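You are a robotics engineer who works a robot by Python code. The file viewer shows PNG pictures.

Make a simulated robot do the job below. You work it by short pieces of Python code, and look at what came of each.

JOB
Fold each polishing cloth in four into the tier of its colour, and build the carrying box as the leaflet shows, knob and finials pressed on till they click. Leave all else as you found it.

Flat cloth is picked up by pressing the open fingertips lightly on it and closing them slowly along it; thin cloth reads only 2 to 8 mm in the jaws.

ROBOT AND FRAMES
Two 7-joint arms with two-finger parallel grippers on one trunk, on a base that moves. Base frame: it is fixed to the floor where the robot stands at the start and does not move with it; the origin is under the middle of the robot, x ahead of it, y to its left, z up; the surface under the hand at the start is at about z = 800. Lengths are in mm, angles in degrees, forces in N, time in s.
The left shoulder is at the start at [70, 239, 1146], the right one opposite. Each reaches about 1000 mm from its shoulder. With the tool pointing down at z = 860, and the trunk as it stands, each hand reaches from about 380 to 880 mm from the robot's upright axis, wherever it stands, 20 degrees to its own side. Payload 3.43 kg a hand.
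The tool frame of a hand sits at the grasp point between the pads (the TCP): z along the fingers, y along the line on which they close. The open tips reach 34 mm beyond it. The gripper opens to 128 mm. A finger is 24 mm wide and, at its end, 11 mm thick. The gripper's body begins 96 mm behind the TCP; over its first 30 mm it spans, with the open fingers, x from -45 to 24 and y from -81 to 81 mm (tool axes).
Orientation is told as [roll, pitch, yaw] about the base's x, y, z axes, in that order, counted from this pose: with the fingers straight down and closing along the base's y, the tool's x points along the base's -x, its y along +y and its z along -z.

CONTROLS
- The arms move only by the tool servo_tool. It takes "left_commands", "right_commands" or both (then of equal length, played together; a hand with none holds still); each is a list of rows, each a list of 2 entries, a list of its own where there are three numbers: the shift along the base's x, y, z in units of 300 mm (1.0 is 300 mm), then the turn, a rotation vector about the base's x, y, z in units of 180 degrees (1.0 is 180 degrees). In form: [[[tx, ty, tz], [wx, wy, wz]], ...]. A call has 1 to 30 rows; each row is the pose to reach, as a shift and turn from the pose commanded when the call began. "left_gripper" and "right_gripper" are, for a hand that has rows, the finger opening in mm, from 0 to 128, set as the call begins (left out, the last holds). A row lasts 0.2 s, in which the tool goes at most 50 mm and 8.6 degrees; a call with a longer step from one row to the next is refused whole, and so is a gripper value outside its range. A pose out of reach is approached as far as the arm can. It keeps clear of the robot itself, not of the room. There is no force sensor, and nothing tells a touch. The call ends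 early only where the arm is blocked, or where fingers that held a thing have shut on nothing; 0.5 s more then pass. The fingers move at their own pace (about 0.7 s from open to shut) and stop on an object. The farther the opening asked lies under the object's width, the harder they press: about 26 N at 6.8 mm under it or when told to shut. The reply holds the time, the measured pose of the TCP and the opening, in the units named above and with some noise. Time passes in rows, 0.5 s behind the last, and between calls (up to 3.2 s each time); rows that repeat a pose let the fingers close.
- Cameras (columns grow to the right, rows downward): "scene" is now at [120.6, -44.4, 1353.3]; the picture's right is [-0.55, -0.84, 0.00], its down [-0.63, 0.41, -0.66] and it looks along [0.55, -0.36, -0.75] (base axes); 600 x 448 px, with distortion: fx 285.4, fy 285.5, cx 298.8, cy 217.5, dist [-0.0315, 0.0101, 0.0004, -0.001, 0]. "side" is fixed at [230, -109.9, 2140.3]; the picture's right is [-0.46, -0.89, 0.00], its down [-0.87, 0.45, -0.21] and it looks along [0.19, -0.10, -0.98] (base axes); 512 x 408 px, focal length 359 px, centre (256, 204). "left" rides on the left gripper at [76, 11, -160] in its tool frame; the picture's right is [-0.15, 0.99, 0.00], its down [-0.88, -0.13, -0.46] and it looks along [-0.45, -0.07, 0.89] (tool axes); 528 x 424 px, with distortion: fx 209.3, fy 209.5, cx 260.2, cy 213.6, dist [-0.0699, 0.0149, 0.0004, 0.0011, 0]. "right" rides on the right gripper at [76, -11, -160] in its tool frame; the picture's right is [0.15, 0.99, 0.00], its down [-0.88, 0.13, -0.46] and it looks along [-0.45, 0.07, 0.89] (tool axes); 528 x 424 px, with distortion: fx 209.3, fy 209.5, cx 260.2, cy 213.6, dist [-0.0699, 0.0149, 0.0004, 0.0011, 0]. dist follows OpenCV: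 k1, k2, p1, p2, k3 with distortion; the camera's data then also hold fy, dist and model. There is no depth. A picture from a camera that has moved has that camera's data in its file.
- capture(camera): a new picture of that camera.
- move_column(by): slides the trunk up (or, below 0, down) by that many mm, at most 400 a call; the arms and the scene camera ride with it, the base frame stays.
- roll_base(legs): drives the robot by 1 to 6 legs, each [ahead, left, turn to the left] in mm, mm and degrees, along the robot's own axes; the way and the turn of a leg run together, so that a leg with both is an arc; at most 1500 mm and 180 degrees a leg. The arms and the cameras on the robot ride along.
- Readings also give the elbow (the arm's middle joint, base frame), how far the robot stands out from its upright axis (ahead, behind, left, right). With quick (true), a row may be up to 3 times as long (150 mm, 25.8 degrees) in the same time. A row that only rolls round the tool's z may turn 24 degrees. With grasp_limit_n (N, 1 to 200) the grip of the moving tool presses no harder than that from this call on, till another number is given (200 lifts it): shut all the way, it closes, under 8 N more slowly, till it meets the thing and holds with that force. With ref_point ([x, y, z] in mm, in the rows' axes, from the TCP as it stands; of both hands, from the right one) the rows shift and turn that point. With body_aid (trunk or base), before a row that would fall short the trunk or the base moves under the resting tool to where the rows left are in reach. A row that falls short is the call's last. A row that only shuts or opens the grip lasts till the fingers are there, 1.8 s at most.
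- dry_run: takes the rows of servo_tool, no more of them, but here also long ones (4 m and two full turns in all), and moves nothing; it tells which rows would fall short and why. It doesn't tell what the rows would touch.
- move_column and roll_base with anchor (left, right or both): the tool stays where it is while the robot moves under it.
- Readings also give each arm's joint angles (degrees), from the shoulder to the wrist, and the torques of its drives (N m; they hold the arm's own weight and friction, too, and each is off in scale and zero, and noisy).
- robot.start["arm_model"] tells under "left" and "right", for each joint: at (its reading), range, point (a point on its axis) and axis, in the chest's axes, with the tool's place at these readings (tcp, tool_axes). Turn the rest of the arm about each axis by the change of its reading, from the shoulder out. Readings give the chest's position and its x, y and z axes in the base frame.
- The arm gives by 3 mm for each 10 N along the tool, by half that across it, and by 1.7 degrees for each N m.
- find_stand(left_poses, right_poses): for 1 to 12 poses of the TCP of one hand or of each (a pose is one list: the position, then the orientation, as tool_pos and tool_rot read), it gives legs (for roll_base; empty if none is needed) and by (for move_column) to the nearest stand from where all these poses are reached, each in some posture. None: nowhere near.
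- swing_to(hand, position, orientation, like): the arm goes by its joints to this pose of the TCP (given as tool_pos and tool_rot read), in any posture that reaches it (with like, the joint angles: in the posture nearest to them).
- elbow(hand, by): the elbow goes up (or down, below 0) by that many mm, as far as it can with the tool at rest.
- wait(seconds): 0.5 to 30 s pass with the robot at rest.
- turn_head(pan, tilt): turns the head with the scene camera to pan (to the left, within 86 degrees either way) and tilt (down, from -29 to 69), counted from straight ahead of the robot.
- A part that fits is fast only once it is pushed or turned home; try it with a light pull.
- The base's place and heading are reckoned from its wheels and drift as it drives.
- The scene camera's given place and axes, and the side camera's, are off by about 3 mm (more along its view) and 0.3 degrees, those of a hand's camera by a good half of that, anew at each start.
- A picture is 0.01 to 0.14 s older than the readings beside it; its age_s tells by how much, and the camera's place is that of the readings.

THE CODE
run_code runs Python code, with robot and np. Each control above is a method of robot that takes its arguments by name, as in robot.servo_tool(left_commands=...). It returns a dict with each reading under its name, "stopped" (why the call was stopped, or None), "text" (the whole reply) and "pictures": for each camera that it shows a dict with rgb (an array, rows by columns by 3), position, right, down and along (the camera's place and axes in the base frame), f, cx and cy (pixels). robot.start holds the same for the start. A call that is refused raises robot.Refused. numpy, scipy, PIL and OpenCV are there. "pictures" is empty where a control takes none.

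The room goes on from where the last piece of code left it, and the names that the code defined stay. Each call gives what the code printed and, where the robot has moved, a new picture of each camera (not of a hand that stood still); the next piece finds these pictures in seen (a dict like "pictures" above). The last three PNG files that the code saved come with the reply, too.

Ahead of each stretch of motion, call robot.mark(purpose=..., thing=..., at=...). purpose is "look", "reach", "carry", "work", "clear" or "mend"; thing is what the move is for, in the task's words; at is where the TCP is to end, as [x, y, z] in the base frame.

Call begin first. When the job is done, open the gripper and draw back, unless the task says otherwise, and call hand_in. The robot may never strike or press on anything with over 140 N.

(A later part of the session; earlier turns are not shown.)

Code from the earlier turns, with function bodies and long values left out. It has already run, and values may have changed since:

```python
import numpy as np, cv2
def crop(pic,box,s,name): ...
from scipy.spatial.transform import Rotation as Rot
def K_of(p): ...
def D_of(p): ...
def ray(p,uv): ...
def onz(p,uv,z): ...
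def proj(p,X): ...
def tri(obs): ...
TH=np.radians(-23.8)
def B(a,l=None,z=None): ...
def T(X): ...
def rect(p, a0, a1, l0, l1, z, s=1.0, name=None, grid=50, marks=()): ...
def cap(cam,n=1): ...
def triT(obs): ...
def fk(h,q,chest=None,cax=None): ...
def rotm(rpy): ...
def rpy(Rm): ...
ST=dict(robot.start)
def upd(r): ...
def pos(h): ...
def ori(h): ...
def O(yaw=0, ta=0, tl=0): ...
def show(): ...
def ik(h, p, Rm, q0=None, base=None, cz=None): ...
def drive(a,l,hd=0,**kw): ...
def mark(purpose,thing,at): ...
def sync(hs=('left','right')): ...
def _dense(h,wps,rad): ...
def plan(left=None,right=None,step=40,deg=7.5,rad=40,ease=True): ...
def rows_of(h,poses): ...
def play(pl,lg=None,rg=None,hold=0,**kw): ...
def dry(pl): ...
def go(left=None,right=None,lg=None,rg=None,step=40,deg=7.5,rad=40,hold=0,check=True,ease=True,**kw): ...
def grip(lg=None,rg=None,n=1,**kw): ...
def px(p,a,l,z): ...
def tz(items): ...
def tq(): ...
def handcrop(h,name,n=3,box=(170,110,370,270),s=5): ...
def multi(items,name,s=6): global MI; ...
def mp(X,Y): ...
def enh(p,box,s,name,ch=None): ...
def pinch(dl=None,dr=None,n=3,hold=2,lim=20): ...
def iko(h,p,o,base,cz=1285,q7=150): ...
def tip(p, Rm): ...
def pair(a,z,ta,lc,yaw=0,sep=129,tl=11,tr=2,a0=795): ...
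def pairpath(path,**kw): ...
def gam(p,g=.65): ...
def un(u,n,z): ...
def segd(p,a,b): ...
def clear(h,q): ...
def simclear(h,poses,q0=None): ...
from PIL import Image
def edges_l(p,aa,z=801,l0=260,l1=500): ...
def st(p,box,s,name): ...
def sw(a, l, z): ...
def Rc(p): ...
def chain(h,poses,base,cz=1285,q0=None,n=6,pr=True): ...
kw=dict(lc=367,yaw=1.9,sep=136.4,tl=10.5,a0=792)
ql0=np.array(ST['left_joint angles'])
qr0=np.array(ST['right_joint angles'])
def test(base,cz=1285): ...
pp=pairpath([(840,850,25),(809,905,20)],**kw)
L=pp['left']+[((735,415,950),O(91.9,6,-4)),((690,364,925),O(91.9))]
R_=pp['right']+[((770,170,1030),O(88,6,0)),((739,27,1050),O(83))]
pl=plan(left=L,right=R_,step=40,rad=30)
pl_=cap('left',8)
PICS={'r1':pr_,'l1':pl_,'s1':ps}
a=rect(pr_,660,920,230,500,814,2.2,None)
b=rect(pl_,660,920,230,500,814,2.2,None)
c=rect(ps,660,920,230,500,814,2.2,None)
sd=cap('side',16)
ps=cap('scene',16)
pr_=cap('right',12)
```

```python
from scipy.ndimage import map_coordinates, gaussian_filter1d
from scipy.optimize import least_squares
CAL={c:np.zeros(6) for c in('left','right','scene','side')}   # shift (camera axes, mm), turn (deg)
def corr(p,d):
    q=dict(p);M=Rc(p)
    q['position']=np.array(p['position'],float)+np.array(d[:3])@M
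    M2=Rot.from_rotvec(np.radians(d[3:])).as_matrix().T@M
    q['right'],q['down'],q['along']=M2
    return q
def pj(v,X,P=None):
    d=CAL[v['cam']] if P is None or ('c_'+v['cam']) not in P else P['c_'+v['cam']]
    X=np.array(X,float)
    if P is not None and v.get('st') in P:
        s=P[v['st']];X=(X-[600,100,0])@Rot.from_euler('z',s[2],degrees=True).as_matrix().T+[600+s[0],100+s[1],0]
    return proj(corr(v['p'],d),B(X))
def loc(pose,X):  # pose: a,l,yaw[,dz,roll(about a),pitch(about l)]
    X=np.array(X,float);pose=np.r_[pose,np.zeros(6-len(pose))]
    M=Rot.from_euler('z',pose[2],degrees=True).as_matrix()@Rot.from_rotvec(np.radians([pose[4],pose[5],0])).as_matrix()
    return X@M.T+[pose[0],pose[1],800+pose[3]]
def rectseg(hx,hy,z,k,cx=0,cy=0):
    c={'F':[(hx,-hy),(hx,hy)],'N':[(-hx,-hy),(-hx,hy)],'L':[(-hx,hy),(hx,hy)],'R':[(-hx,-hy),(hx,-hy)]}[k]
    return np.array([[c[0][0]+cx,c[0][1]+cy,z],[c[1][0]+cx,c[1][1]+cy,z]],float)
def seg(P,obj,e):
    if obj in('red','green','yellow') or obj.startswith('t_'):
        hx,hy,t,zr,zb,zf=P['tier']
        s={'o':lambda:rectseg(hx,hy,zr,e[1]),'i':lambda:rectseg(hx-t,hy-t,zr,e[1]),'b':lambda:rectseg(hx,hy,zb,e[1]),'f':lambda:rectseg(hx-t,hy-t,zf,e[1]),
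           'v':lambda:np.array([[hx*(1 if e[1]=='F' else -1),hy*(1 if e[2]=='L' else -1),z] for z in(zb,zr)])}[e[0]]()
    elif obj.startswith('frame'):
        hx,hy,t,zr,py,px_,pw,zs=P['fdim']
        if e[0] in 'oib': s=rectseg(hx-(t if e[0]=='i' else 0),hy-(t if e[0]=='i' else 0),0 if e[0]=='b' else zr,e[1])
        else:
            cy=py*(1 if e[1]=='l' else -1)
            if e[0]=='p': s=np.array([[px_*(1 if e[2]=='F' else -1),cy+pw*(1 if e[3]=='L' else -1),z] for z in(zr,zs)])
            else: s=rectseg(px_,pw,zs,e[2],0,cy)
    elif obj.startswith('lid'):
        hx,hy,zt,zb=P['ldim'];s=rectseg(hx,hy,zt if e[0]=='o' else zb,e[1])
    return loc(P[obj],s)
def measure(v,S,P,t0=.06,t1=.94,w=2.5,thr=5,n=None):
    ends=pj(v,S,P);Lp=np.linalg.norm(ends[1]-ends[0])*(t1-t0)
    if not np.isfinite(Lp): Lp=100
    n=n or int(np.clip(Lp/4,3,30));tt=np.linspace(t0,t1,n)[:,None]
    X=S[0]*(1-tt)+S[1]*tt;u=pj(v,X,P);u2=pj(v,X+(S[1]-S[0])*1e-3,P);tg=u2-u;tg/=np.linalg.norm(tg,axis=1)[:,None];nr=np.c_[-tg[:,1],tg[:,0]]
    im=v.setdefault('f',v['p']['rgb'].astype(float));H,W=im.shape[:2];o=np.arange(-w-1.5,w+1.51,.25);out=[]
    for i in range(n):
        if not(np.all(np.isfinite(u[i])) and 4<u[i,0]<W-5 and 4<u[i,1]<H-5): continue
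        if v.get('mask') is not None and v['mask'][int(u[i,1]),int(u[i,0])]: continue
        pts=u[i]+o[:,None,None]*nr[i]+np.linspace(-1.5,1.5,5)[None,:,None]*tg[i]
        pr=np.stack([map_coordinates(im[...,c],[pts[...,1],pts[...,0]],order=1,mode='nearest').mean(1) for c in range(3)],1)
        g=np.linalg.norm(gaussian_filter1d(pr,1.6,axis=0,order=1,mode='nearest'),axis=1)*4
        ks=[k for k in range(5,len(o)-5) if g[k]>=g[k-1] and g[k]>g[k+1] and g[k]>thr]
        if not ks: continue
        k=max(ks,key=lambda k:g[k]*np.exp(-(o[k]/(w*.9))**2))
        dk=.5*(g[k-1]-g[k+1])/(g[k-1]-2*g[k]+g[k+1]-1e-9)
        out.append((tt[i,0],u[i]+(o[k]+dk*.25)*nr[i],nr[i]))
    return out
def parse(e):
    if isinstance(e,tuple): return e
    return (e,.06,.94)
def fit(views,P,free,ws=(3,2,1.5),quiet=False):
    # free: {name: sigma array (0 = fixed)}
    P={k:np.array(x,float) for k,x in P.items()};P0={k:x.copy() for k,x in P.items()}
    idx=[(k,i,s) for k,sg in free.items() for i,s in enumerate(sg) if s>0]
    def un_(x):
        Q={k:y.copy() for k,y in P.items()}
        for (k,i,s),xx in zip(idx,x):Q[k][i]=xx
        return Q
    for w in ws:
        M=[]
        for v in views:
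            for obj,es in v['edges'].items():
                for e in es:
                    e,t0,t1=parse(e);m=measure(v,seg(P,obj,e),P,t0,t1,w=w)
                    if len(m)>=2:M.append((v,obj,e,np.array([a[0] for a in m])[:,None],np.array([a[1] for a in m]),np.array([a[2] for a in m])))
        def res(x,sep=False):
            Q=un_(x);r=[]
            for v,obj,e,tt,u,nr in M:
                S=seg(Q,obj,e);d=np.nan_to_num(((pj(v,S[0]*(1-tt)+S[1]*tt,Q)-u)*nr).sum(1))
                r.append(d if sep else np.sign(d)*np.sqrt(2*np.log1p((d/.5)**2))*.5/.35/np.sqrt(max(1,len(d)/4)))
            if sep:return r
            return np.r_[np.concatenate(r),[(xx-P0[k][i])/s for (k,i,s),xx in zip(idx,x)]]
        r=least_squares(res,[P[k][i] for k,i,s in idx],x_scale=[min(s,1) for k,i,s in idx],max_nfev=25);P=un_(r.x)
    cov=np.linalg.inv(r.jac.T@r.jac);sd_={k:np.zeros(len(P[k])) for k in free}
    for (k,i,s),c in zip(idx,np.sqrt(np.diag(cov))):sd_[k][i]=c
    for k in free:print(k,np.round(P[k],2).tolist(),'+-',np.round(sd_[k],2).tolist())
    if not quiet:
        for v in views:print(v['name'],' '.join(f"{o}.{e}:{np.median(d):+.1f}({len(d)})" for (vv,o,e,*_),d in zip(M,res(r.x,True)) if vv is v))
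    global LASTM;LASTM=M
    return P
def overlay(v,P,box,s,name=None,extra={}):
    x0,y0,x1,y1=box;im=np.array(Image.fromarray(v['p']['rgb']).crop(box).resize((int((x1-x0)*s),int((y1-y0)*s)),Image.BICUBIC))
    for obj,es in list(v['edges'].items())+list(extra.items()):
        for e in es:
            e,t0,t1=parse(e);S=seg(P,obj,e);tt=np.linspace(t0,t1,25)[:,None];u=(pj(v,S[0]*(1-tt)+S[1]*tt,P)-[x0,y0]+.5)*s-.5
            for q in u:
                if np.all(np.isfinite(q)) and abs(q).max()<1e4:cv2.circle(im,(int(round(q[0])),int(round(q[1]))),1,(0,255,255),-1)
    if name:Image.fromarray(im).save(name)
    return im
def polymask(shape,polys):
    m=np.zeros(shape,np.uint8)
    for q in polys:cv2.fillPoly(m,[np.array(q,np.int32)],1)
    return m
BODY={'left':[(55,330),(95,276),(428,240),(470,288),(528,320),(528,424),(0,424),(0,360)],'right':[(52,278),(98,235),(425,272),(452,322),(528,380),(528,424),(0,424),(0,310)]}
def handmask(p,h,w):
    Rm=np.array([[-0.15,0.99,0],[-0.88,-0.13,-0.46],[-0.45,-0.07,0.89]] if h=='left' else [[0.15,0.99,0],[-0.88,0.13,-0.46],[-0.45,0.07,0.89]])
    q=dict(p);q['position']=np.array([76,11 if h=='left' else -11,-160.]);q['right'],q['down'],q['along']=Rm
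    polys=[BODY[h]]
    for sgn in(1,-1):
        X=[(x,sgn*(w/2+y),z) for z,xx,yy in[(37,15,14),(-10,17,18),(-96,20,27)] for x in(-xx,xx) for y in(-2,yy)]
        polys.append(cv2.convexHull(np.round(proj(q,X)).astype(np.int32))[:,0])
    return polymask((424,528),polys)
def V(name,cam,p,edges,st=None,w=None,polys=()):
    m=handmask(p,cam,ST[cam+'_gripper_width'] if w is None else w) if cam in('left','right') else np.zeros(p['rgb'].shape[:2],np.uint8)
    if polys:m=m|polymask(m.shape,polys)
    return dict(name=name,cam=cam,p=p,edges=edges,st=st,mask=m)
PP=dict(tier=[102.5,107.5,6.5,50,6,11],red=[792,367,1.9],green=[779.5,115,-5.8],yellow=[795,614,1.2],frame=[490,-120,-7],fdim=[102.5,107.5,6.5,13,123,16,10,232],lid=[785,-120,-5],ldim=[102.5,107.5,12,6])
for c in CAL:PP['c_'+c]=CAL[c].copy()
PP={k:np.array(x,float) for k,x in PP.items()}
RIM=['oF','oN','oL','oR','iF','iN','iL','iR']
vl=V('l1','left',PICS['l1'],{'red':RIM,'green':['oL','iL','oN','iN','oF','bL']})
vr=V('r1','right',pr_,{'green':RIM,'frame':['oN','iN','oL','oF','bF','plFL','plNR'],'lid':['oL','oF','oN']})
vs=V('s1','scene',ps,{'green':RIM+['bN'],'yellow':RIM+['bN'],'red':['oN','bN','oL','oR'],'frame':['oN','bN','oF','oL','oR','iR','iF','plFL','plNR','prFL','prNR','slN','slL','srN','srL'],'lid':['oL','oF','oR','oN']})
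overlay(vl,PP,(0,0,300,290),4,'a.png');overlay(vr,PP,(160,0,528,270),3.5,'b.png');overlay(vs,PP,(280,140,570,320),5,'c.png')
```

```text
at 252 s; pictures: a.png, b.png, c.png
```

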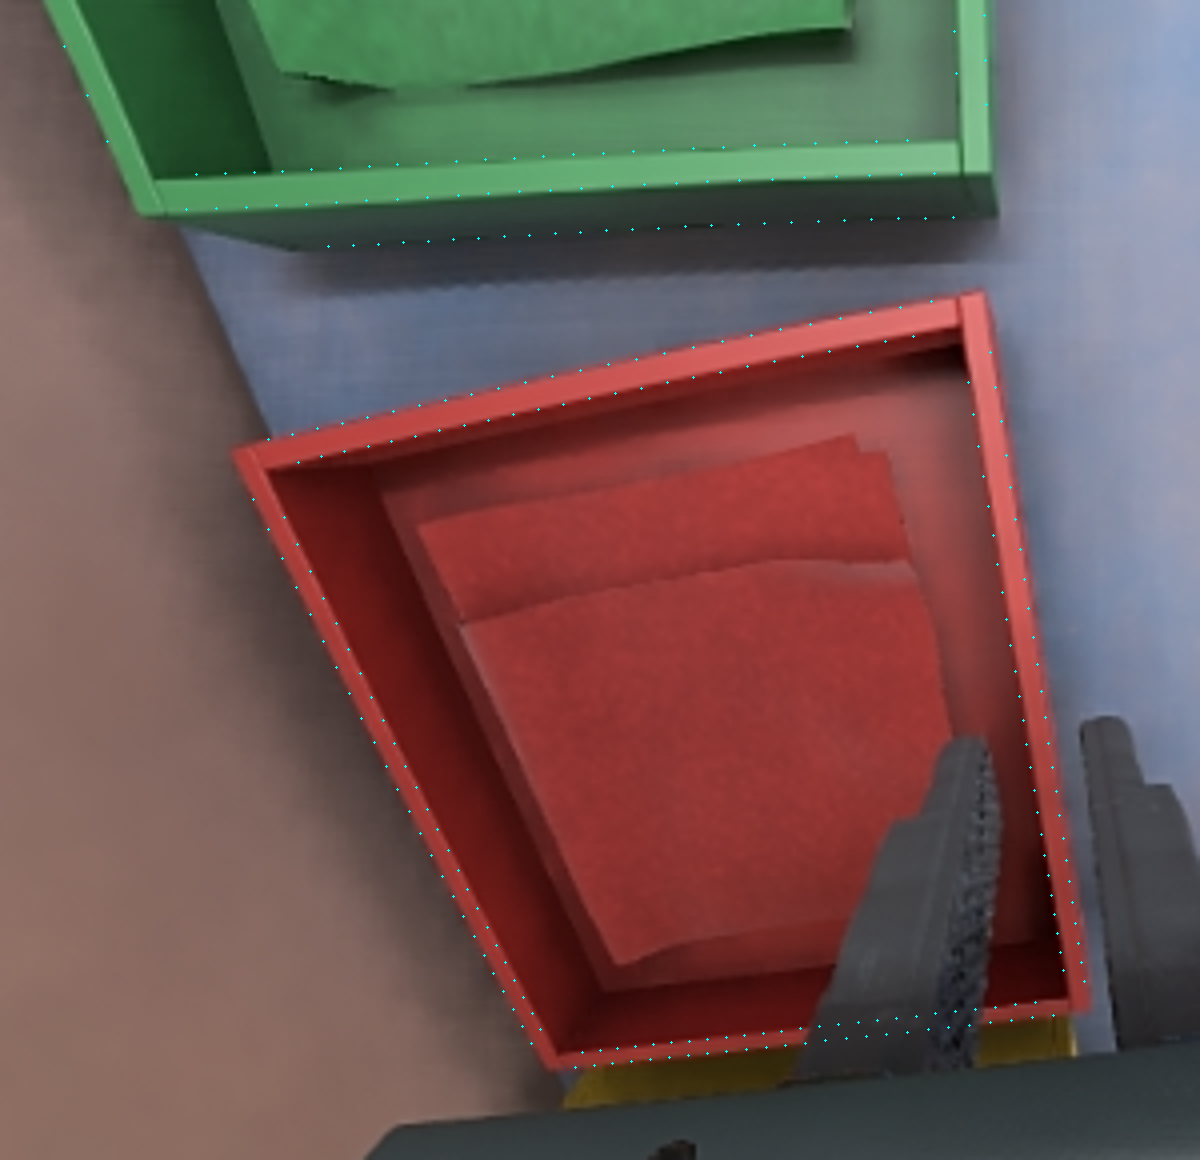

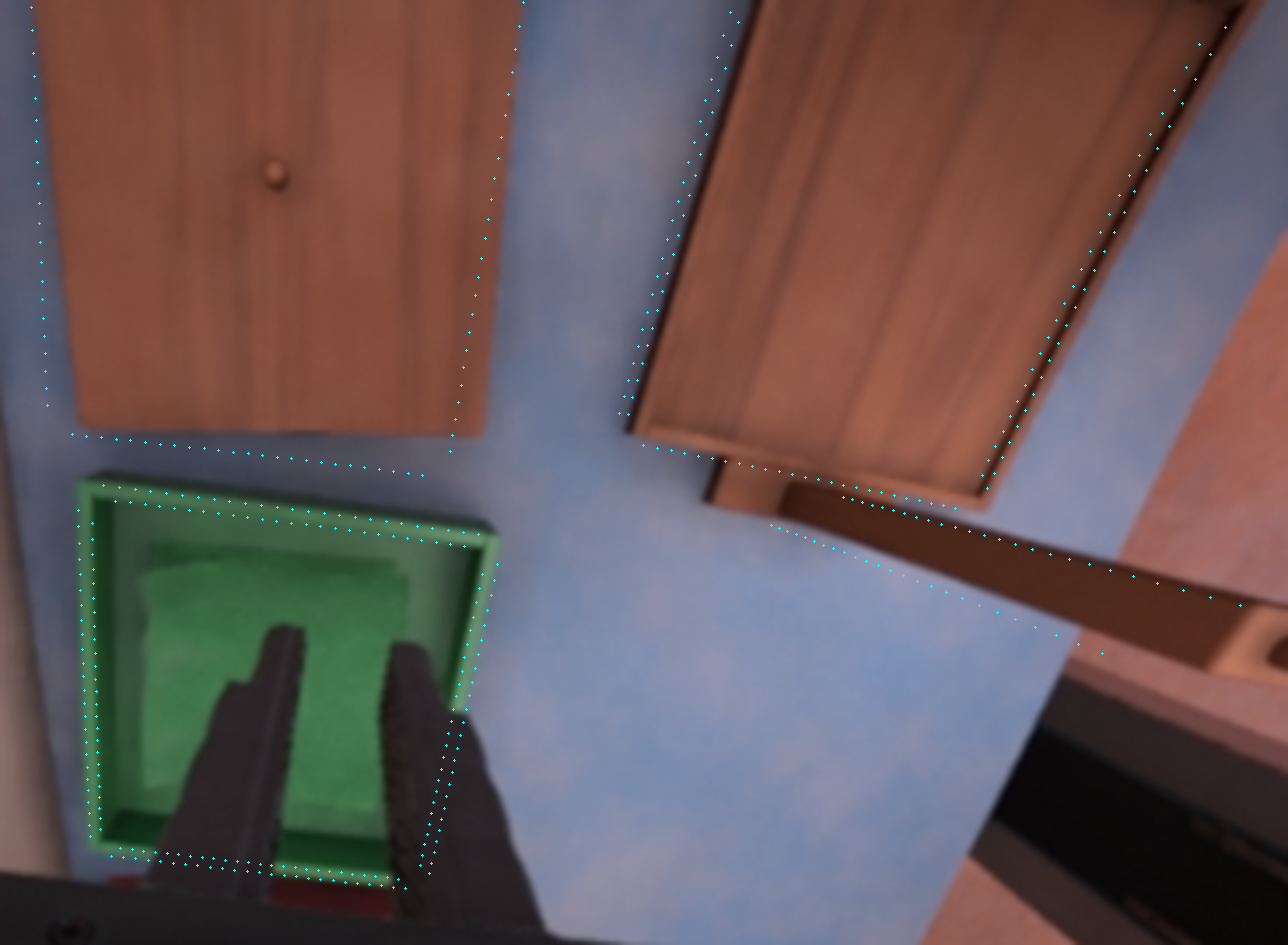

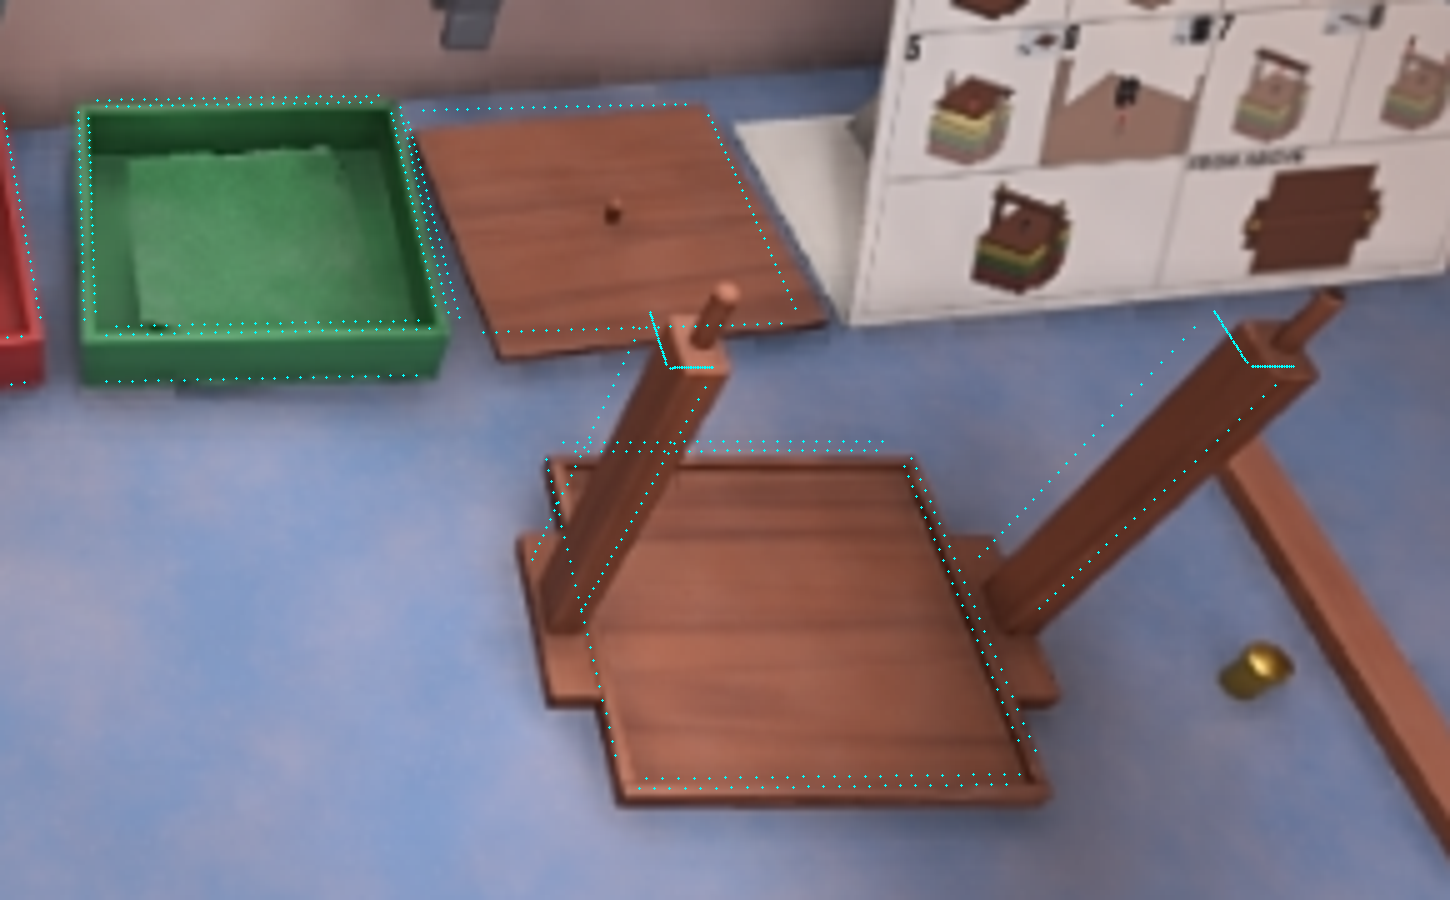

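```python
PP['frame']=np.array([484,-122,-7.]);PP['lid']=np.array([778,-126,1.5]);PP['fdim']=np.array([102.5,107.5,6.5,13,123,14,9,232.]);PP['c_scene']=np.array([0,-3,2,0,0,0.])
vs['edges']['frame']=['oN','bN',('oF',.06,.55),'iR',('iF',.06,.55),('oL',.03,.22),('oR',.03,.22),('oR',.8,.97),'plFL','plNR','prFL','prNR','slN','slL','srN','srL']
vs['edges']['red']=['oN','bN',('oL',.06,.7),'oR']
vr['edges']['frame']=['oN','iN',('oL',.8,.97),'oF','bF',('plFL',.06,.8),'plNR']
vr['edges']['green']=RIM
vs['edges']['lid']=['oL','oF','oR',('oN',.5,.95)]
CS=[3,3,5,.3,.3,.3];CH=[1.7,1.7,2.5,.17,.17,.17]
free=dict(red=[9,9,3],green=[9,9,3],yellow=[9,9,3],frame=[9,9,3],lid=[9,9,3],c_scene=CS,c_left=CH,c_right=CH)
P1=fit([vl,vr,vs],PP,free,ws=(4,3,2))
for c in('c_scene',):P1[c]=P1[c]
free.update(tier=[2,2,.5,2,2,0],fdim=[2,2,.5,2,3,2,2,5],ldim=[2,2,2,0])
P1=fit([vl,vr,vs],P1,free,ws=(2,1.5,1.2))
overlay(vl,P1,(0,0,300,290),4,'a.png');overlay(vr,P1,(160,0,528,270),3.5,'b.png');overlay(vs,P1,(280,140,570,320),5,'c.png')
```

```text
red [791.87, 365.98, 2.01] +- [1.21, 1.2, 0.13]
green [780.08, 114.93, -5.71] +- [1.13, 1.19, 0.12]
yellow [797.28, 607.27, 0.65] +- [1.48, 1.29, 0.2]
frame [483.84, -121.78, -7.56] +- [1.24, 1.21, 0.14]
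lid [778.76, -130.12, 0.35] +- [1.24, 1.22, 0.18]
c_scene [-0.29, -5.18, 2.72, -0.05, 0.07, 0.12] +- [1.6, 1.26, 0.86, 0.06, 0.08, 0.09]
c_left [-1.06, -0.75, -0.14, -0.01, 0.02, 0.02] +- [1.17, 1.08, 0.62, 0.06, 0.1, 0.11]
c_right [1.66, 1.29, 0.54, 0.02, -0.19, -0.28] +- [1.19, 1.07, 0.6, 0.08, 0.07, 0.1]
l1 red.oF:-0.2(30) red.oN:+0.4(30) red.oL:+0.1(11) red.oR:+0.2(30) red.iF:+0.2(30) red.iN:+0.0(30) red.iL:-0.2(10) red.iR:-0.1(30) green.oL:-0.3(30) green.iL:+0.2(30) green.oN:-0.2(3) green.iN:+0.6(2) green.oF:-0.0(4) green.bL:+0.4(24)
r1 green.oF:-0.0(23) green.oN:-0.1(7) green.oL:+0.3(5) green.oR:+0.1(27) green.iF:+0.2(20) green.iN:-0.4(5) green.iL:-0.6(4) green.iR:-0.2(25) frame.oN:+0.0(30) frame.iN:+0.1(30) frame.oL:+0.7(4) frame.oF:+0.0(25) frame.bF:-0.0(25) frame.plFL:-0.0(22) frame.plNR:+0.5(30) lid.oL:+0.2(25) lid.oF:-0.1(24) lid.oN:+0.2(24)
s1 green.oF:+1.5(14) green.oN:+0.2(16) green.oL:+0.1(10) green.oR:-0.0(10) green.iF:+0.2(13) green.iN:+0.1(15) green.iL:+0.0(9) green.iR:+0.1(9) green.bN:+0.1(14) yellow.oF:-0.2(14) yellow.oN:+0.2(17) yellow.oL:+0.0(11) yellow.oR:-0.1(10) yellow.iF:+0.3(14) yellow.iN:+0.0(16) yellow.iL:-0.1(10) yellow.iR:+0.1(10) yellow.bN:-0.3(16) red.oN:+0.2(16) red.bN:-0.4(15) red.oL:+0.1(7) red.oR:-0.2(10) frame.oN:-0.2(18) frame.bN:+0.5(18) frame.oF:-0.2(8) frame.iR:-0.1(15) frame.iF:-0.4(8) frame.oL:+0.5(3) frame.oR:+0.2(3) frame.oR:+0.2(3) frame.plFL:+0.1(12) frame.plNR:-0.4(12) frame.prFL:+0.6(15) frame.prNR:-0.2(16) frame.slN:-1.8(3) frame.slL:-1.9(3) frame.srN:-0.9(3) frame.srL:-2.1(3) lid.oL:-0.4(10) lid.oF:-0.1(12) lid.oR:+0.0(11) lid.oN:-0.1(6)
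red [791.61, 366.42, 2.0] +- [1.29, 1.34, 0.13]
green [779.63, 114.98, -5.82] +- [1.22, 1.23, 0.12]
yellow [795.95, 608.15, 0.8] +- [1.56, 1.82, 0.2]
frame [482.75, -120.9, -7.79] +- [1.44, 1.56, 0.13]
lid [777.44, -129.53, 0.35] +- [1.33, 1.61, 0.17]
c_scene [0.19, -5.55, 2.27, -0.17, 0.04, 0.01] +- [1.64, 1.35, 2.69, 0.07, 0.09, 0.09]
c_left [-0.68, -1.06, 1.41, 0.02, 0.03, 0.06] +- [1.18, 1.22, 0.98, 0.07, 0.11, 0.12]
c_right [1.18, 1.31, 0.25, 0.07, -0.02, -0.14] +- [1.23, 1.1, 1.54, 0.08, 0.1, 0.11]
tier [102.72, 107.74, 6.61, 47.93, 5.1, 11.0] +- [0.34, 0.34, 0.08, 0.66, 0.77, 0.0]
fdim [102.62, 107.66, 6.24, 14.29, 121.68, 14.94, 9.25, 239.47] +- [0.37, 0.4, 0.23, 0.61, 0.44, 0.21, 0.12, 0.9]
ldim [102.51, 106.58, 12.78, 6.0] +- [0.38, 0.47, 0.75, 0.0]
l1 red.oF:-0.2(30) red.oN:+0.3(30) red.oL:+0.1(11) red.oR:+0.3(30) red.iF:+0.1(30) red.iN:+0.0(30) red.iL:-0.1(10) red.iR:-0.1(30) green.oL:-0.4(30) green.iL:+0.2(30) green.oN:-0.2(3) green.iN:+0.7(2) green.oF:+0.0(4) green.bL:+0.2(19)
r1 green.oF:-0.1(23) green.oN:+0.1(7) green.oL:+0.6(5) green.oR:+0.1(26) green.iF:+0.1(20) green.iN:-0.1(5) green.iL:-0.3(4) green.iR:-0.2(25) frame.oN:-0.0(30) frame.iN:-0.1(30) frame.oL:+0.0(4) frame.oF:-0.0(25) frame.bF:+0.2(25) frame.plFL:-0.0(23) frame.plNR:+0.1(29) lid.oL:+0.1(25) lid.oF:-0.0(24) lid.oN:+0.0(25)
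s1 green.oF:-0.1(12) green.oN:-0.0(16) green.oL:+0.1(10) green.oR:-0.1(10) green.iF:+0.2(13) green.iN:-0.1(15) green.iL:-0.1(9) green.iR:+0.1(9) green.bN:+0.1(14) yellow.oF:-0.2(14) yellow.oN:+0.2(17) yellow.oL:+0.0(11) yellow.oR:-0.0(10) yellow.iF:+0.2(14) yellow.iN:-0.1(16) yellow.iL:-0.1(10) yellow.iR:+0.1(10) yellow.bN:-0.1(16) red.oN:+0.1(16) red.bN:-0.2(14) red.oL:+0.1(7) red.oR:-0.2(10) frame.oN:-0.3(18) frame.bN:+0.3(18) frame.oF:-0.1(8) frame.iR:-0.0(15) frame.iF:-0.2(8) frame.oL:+0.0(3) frame.oR:-0.0(3) frame.oR:+0.3(3) frame.plFL:-0.0(13) frame.plNR:+0.1(13) frame.prFL:+0.0(16) frame.prNR:+0.1(16) frame.slN:-0.0(3) frame.slL:-0.1(3) frame.srN:+0.3(3) frame.srL:-0.2(3) lid.oL:-0.1(10) lid.oF:+0.1(12) lid.oR:+0.0(11) lid.oN:-0.0(6)
at 252 s; pictures: a.png, b.png, c.png
```

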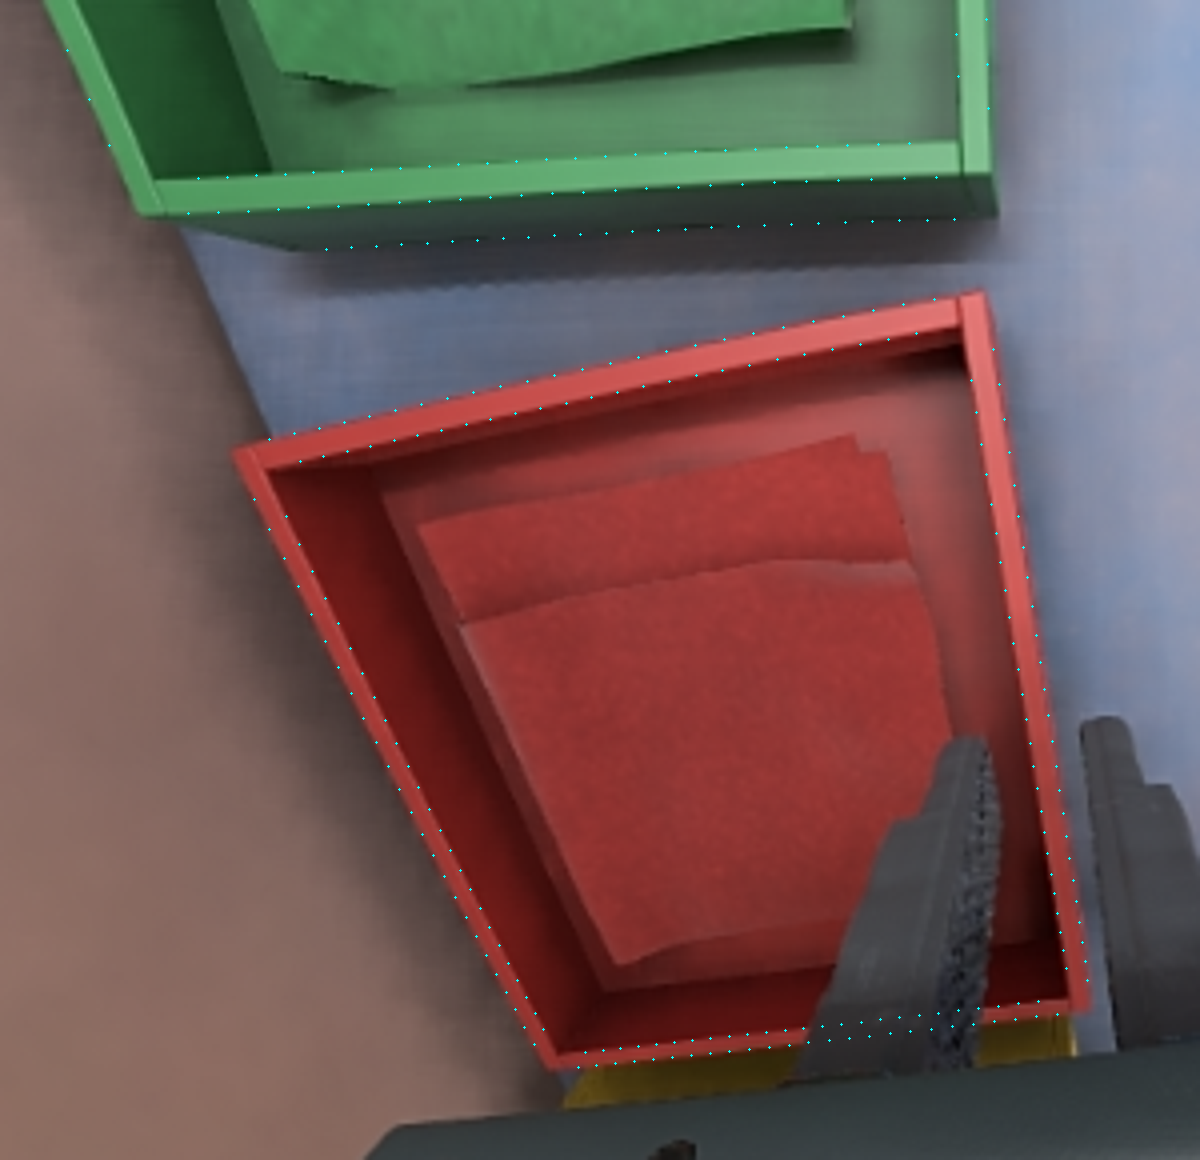

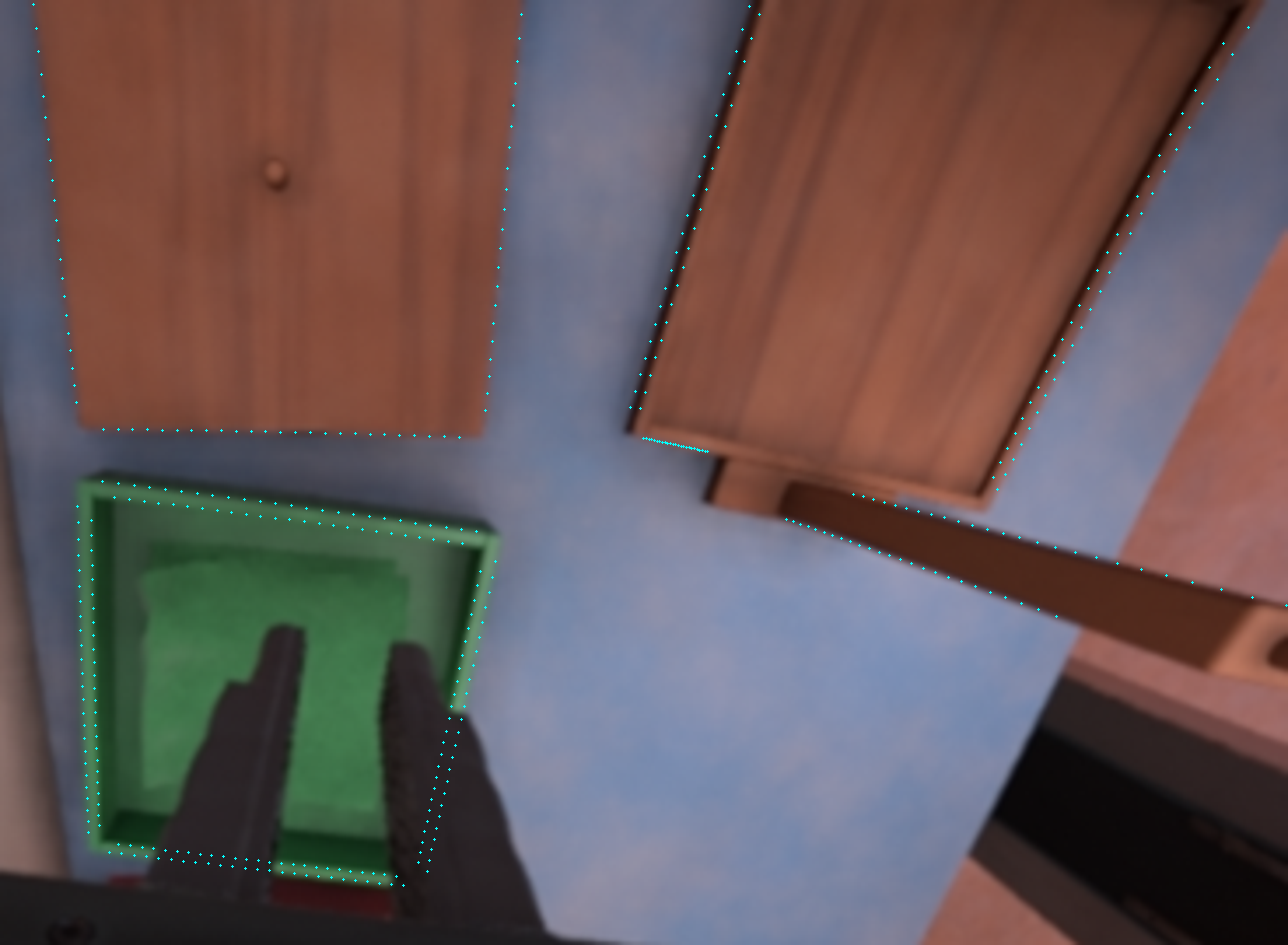

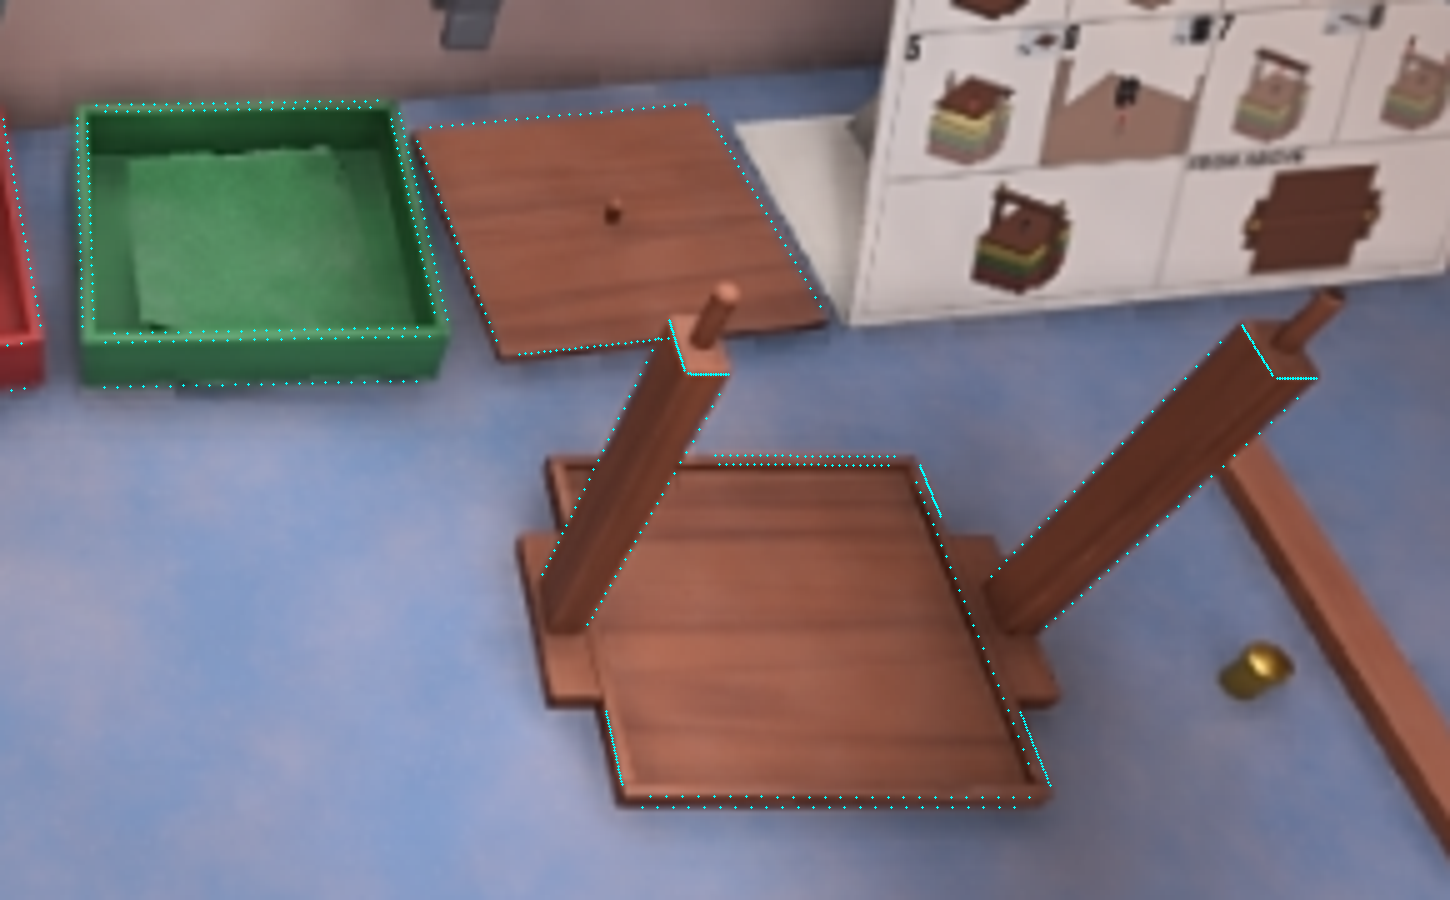

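```python
for c in CAL: CAL[c]=P1['c_'+c].copy()
def axis_z(v,uv,xy):
    zz=np.arange(800,1150,.25);u=pj(v,np.c_[np.full_like(zz,xy[0]),np.full_like(zz,xy[1]),zz]);d=np.linalg.norm(u-uv,axis=1);k=np.nanargmin(d);return zz[k],d[k]
for sg,uv in((1,(375+402/8-.5,180+148/8-.5)),(-1,(375+1370/8-.5,180+155/8-.5))):
    xy=loc(P1['frame'],[0,sg*121.7,0]);print(xy,axis_z(vs,uv,xy))
def wallgrip(pose,z=52): return (loc(pose[:3],[-99.4,0,z]),O(90+pose[2]))
g=wallgrip(P1['red']);print(g[0])
mark('reach','red tier',g[0])
go(left=[(g[0]+[0,0,45],g[1]),g],step=22,rad=10)
grip(lg=0,n=1)
pl_=cap('left',8);v2=V('l2','left',pl_,{'t_a':RIM})
P2=dict(P1);P2['t_a']=np.r_[P1['red'],0,0,0]
P2=fit([v2],P2,{'t_a':[5,5,2,3,2,2]});RED0=P2['t_a'].copy();HAND0=(pos('left').copy(),ori('left').copy())
mark('carry','red tier to the frame',g[0]+[0,0,40])
go(left=[g[0]+[0,0,40]],step=15)
pl_=cap('left',8);v3=V('l3','left',pl_,{'t_a':RIM})
P2['t_a'][3]+=40
P3=fit([v3],P2,{'t_a':[5,5,2,5,3,3]},ws=(4,3,2,1.5));overlay(v3,P3,(0,0,300,290),4,'a.png');tq()
```

```text
[499.3  -0.3 800. ] (np.float64(1072.0), np.float64(0.15899707858561324))
[ 466.3 -241.5  800. ] (np.float64(1072.0), np.float64(0.4338892804812202))
[692.3 363.  852. ]
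left at [691.4 363.3 853.1] err [-0.9  0.3  1.1] [0.2 0.1 0. ] w 21.8 elb [ 528.4  650.6 1176. ]
left at [691.4 363.3 853. ] err [-0.9  0.3  1. ] [0.2 0.1 0. ] w 6.5 elb [ 528.4  650.6 1176. ]
t_a [795.24, 366.05, 2.38, -4.51, 0.25, -2.52] +- [0.48, 0.15, 0.11, 0.93, 0.15, 0.56]
l2 t_a.oF:-0.0(21) t_a.oN:-0.2(13) t_a.oR:+0.0(27) t_a.iF:+0.1(23) t_a.iN:+0.3(11) t_a.iR:+0.0(29)
left at [691.4 363.7 892.3] err [-0.8  0.7  0.3] [-0.1  0.2  0. ] w 6.8 elb [ 531.9  657.6 1200. ]
t_a [795.17, 365.72, 2.42, 34.04, -0.02, -2.15] +- [0.51, 0.16, 0.11, 0.98, 0.15, 0.59]
l3 t_a.oF:-0.0(21) t_a.oN:-0.1(11) t_a.oR:-0.2(27) t_a.iF:+0.0(24) t_a.iN:+0.3(12) t_a.iR:+0.1(29)
tq L [33.46, 0.65, 11.22, 1.72, -0.2, -0.19, -0.16] R [25.3, -0.06, 9.78, -0.77, -0.06, -0.03, 0.11]
at 255 s; pictures: scene, left, side, a.png
```

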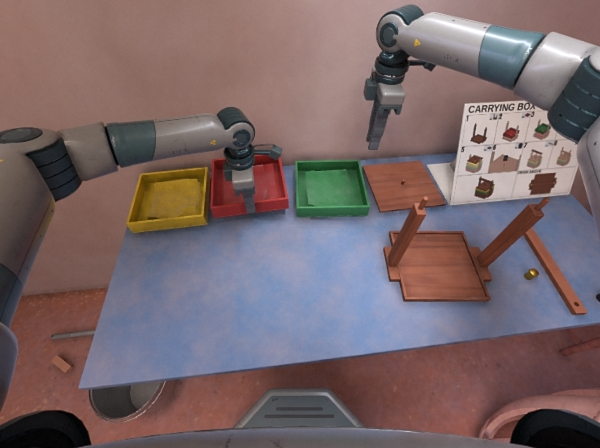

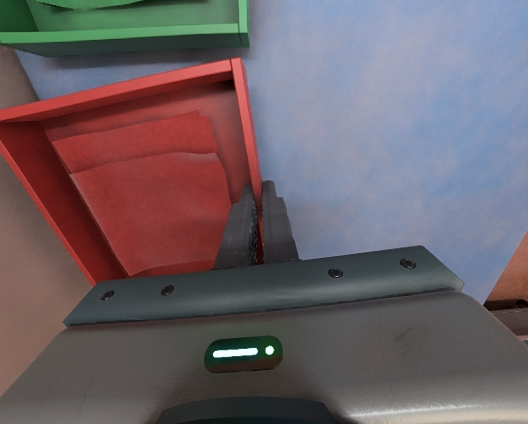

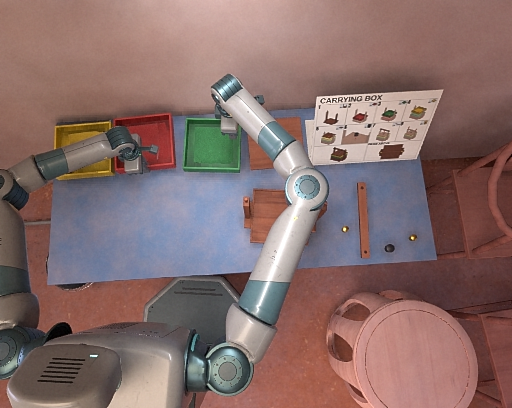

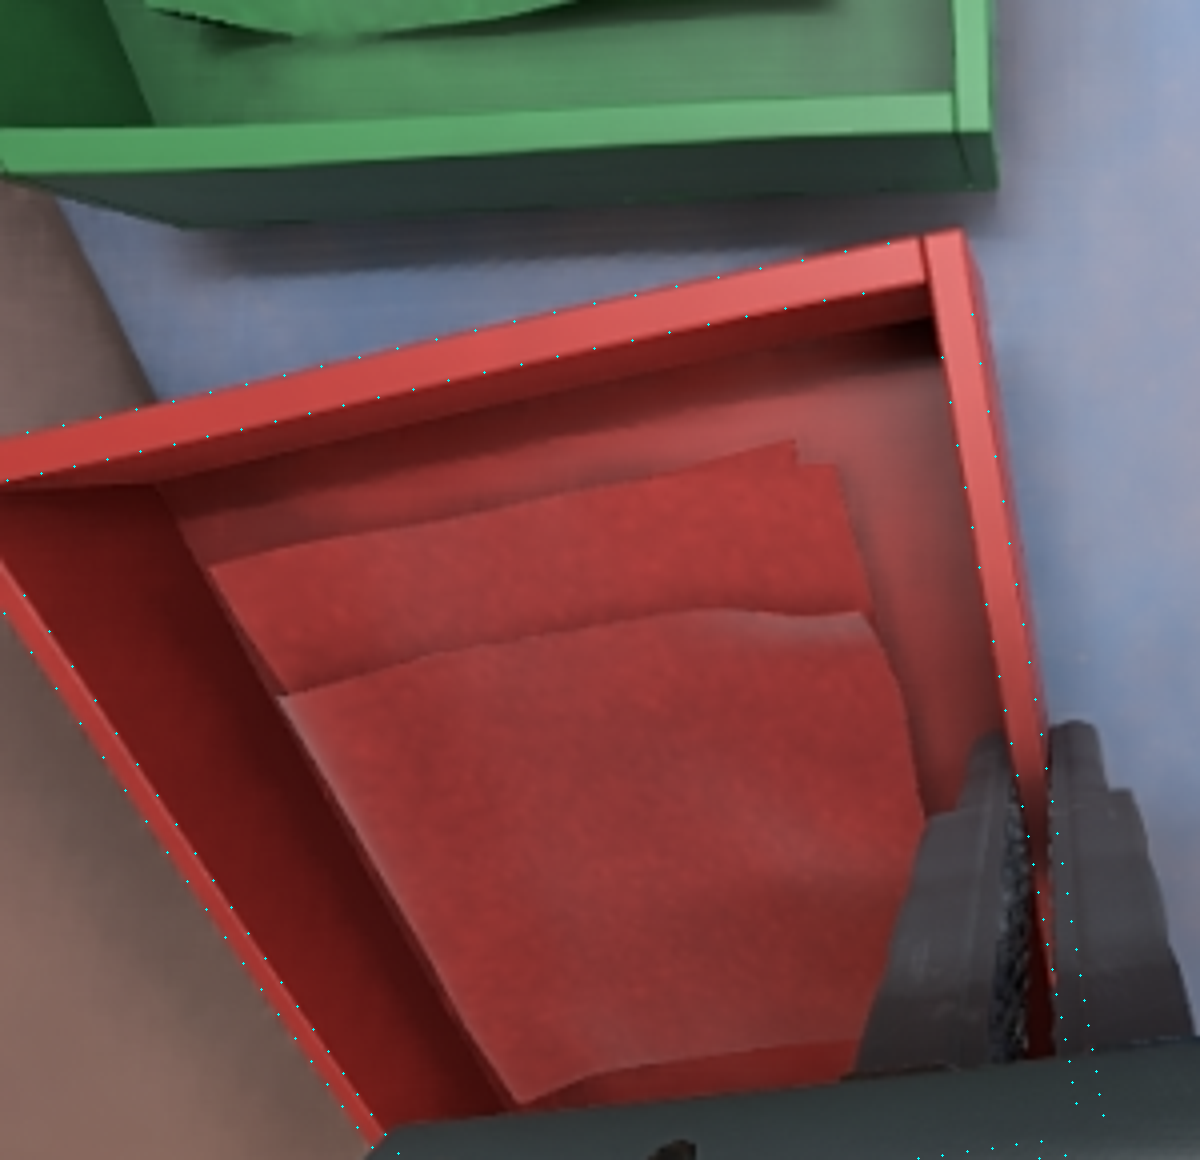

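```python
def basepose():
    xy=ST['robot x, y, heading'];return np.r_[T(np.array([xy[0],xy[1],0]))[:2],xy[2]-np.degrees(TH)]
def predrive(p,Rm,b1):
    b0=basepose();Rz=Rot.from_euler('z',b0[2]-b1[2],degrees=True).as_matrix()
    return Rz@(np.array(p,float)-[b1[0],b1[1],0])+[b0[0],b0[1],0],Rz@Rm
B1=(0,60,0)
tg=wallgrip(P1['frame'],355);w=predrive(*tg,B1);print(basepose(),w[0])
L=[((670,350,980),O(90)),((520,240,1140),O(82)),w]
pl=plan(left=L,step=35,rad=70);print(dry(pl));simclear('left',pl['left'])
mark('carry','red tier to the frame',tg[0])
play(pl);show()
```

```text
[ 28.  306.8  -7.1] [ 388.6   93.1 1155. ]
every row is in reach
0 [687.9 360.4 909.4] [ 79.  27. -94.  88. -99.  80. -20.] 0.0 ((297, 'cam'), array([ 537.1,  656.8, 1207.1]))
3 [652.8 337.4 997.5] [ 86.  27. -92.  97. -94.  87. -14.] 0.0 ((279, 'cam'), array([ 543.3,  656.7, 1253.9]))
6 [ 592.7  293.3 1062.5] [ 91.  24. -89. 105. -89.  91.  -6.] 0.0 ((250, 'cam'), array([ 551.3,  628.9, 1290.2]))
9 [ 530.8  245.5 1122.6] [ 96.  17. -85. 109. -83.  94.   2.] 0.0 ((219, 'fing'), array([ 556.3,  581.5, 1329.8]))
12 [ 464.2  177.7 1146.4] [ 99.   7. -84. 109. -79.  94.  10.] 0.0 ((160, 'fing'), array([ 553.9,  502.4, 1352.3]))
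15 [ 398.5  104.2 1153.9] [100.  -6. -83. 105. -78.  93.  15.] 0.0 ((130, 'fing'), array([ 534. ,  413. , 1364.3]))
16 [ 388.6   93.1 1155. ] [101.  -8. -83. 104. -78.  93.  15.] 0.0 ((131, 'fing'), array([ 529.3,  399.7, 1365.9]))
left at [ 388.    92.7 1155.7] err [-0.6 -0.4  0.7] [-0.   0.3 -0. ] w 6.8 elb [ 526.2  400.4 1365. ]
left pos [ 388.    92.7 1155.7] rpy [ 0.3  0.1 75.1] w 6.8 elb [ 526.2  400.4 1365. ] q [100.7  -7.3 -81.7 105.  -78.   93.7  15.8]
right pos [ 738.7   26.  1049.8] rpy [ 0.  -0.3 83.2] w 22.0 elb [ 442.1 -144.9 1308. ] q [ 94.2  26.1 -96.9  70.1 -84.8  86.2 133.1]
base [ 28.  306.8] -7.099999999999998 chest [  34.5  307.1 1281.9] t 259.4 stopped None
at 259 s; pictures: scene, left, side
```

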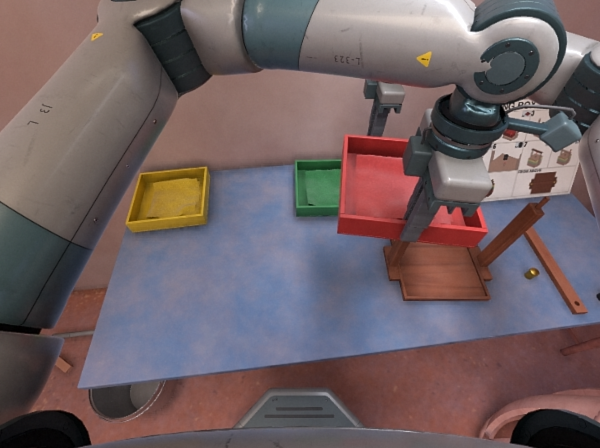

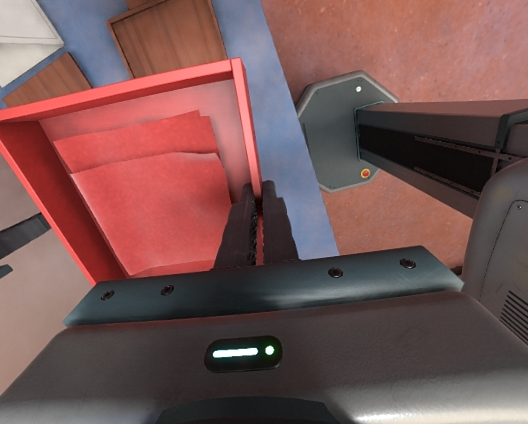

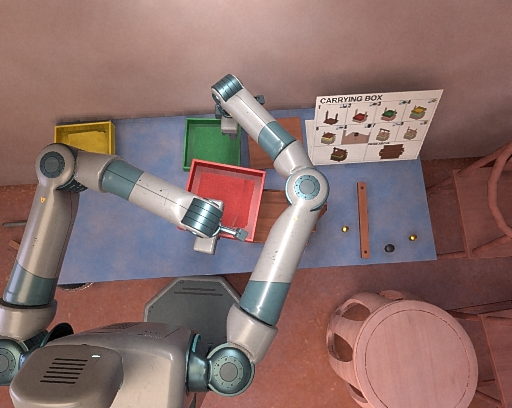

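```python
ps0=cap('scene',8)
drive(*B1);sync();show()
pr_=cap('right',10);pl_=cap('left',10);ps=cap('scene',10)
HP4=(pos('left').copy(),ori('left').copy())
Image.fromarray(np.hstack([pl_['rgb'],pr_['rgb']])).resize((1584,636),Image.BICUBIC).save('a.png')
```

```text
left pos [ 382.6 -112.2 1156. ] rpy [-0.1 -0.1 82.1] w 6.8 elb [ 482.   208.2 1366. ] q [100.9  -7.4 -81.8 105.1 -78.1  93.8  16.1]
right pos [ 738.9 -135.9 1049.9] rpy [-0.  -0.2 90.3] w 22.0 elb [ 466.1 -343.1 1308. ] q [ 94.2  26.1 -96.9  70.1 -84.8  86.2 133.1]
base [ 0.1 61.8] -0.09999999999999787 chest [   5.8   57.2 1281.9] t 262.0 stopped None
at 262 s; pictures: scene, right, left, side, a.png
```

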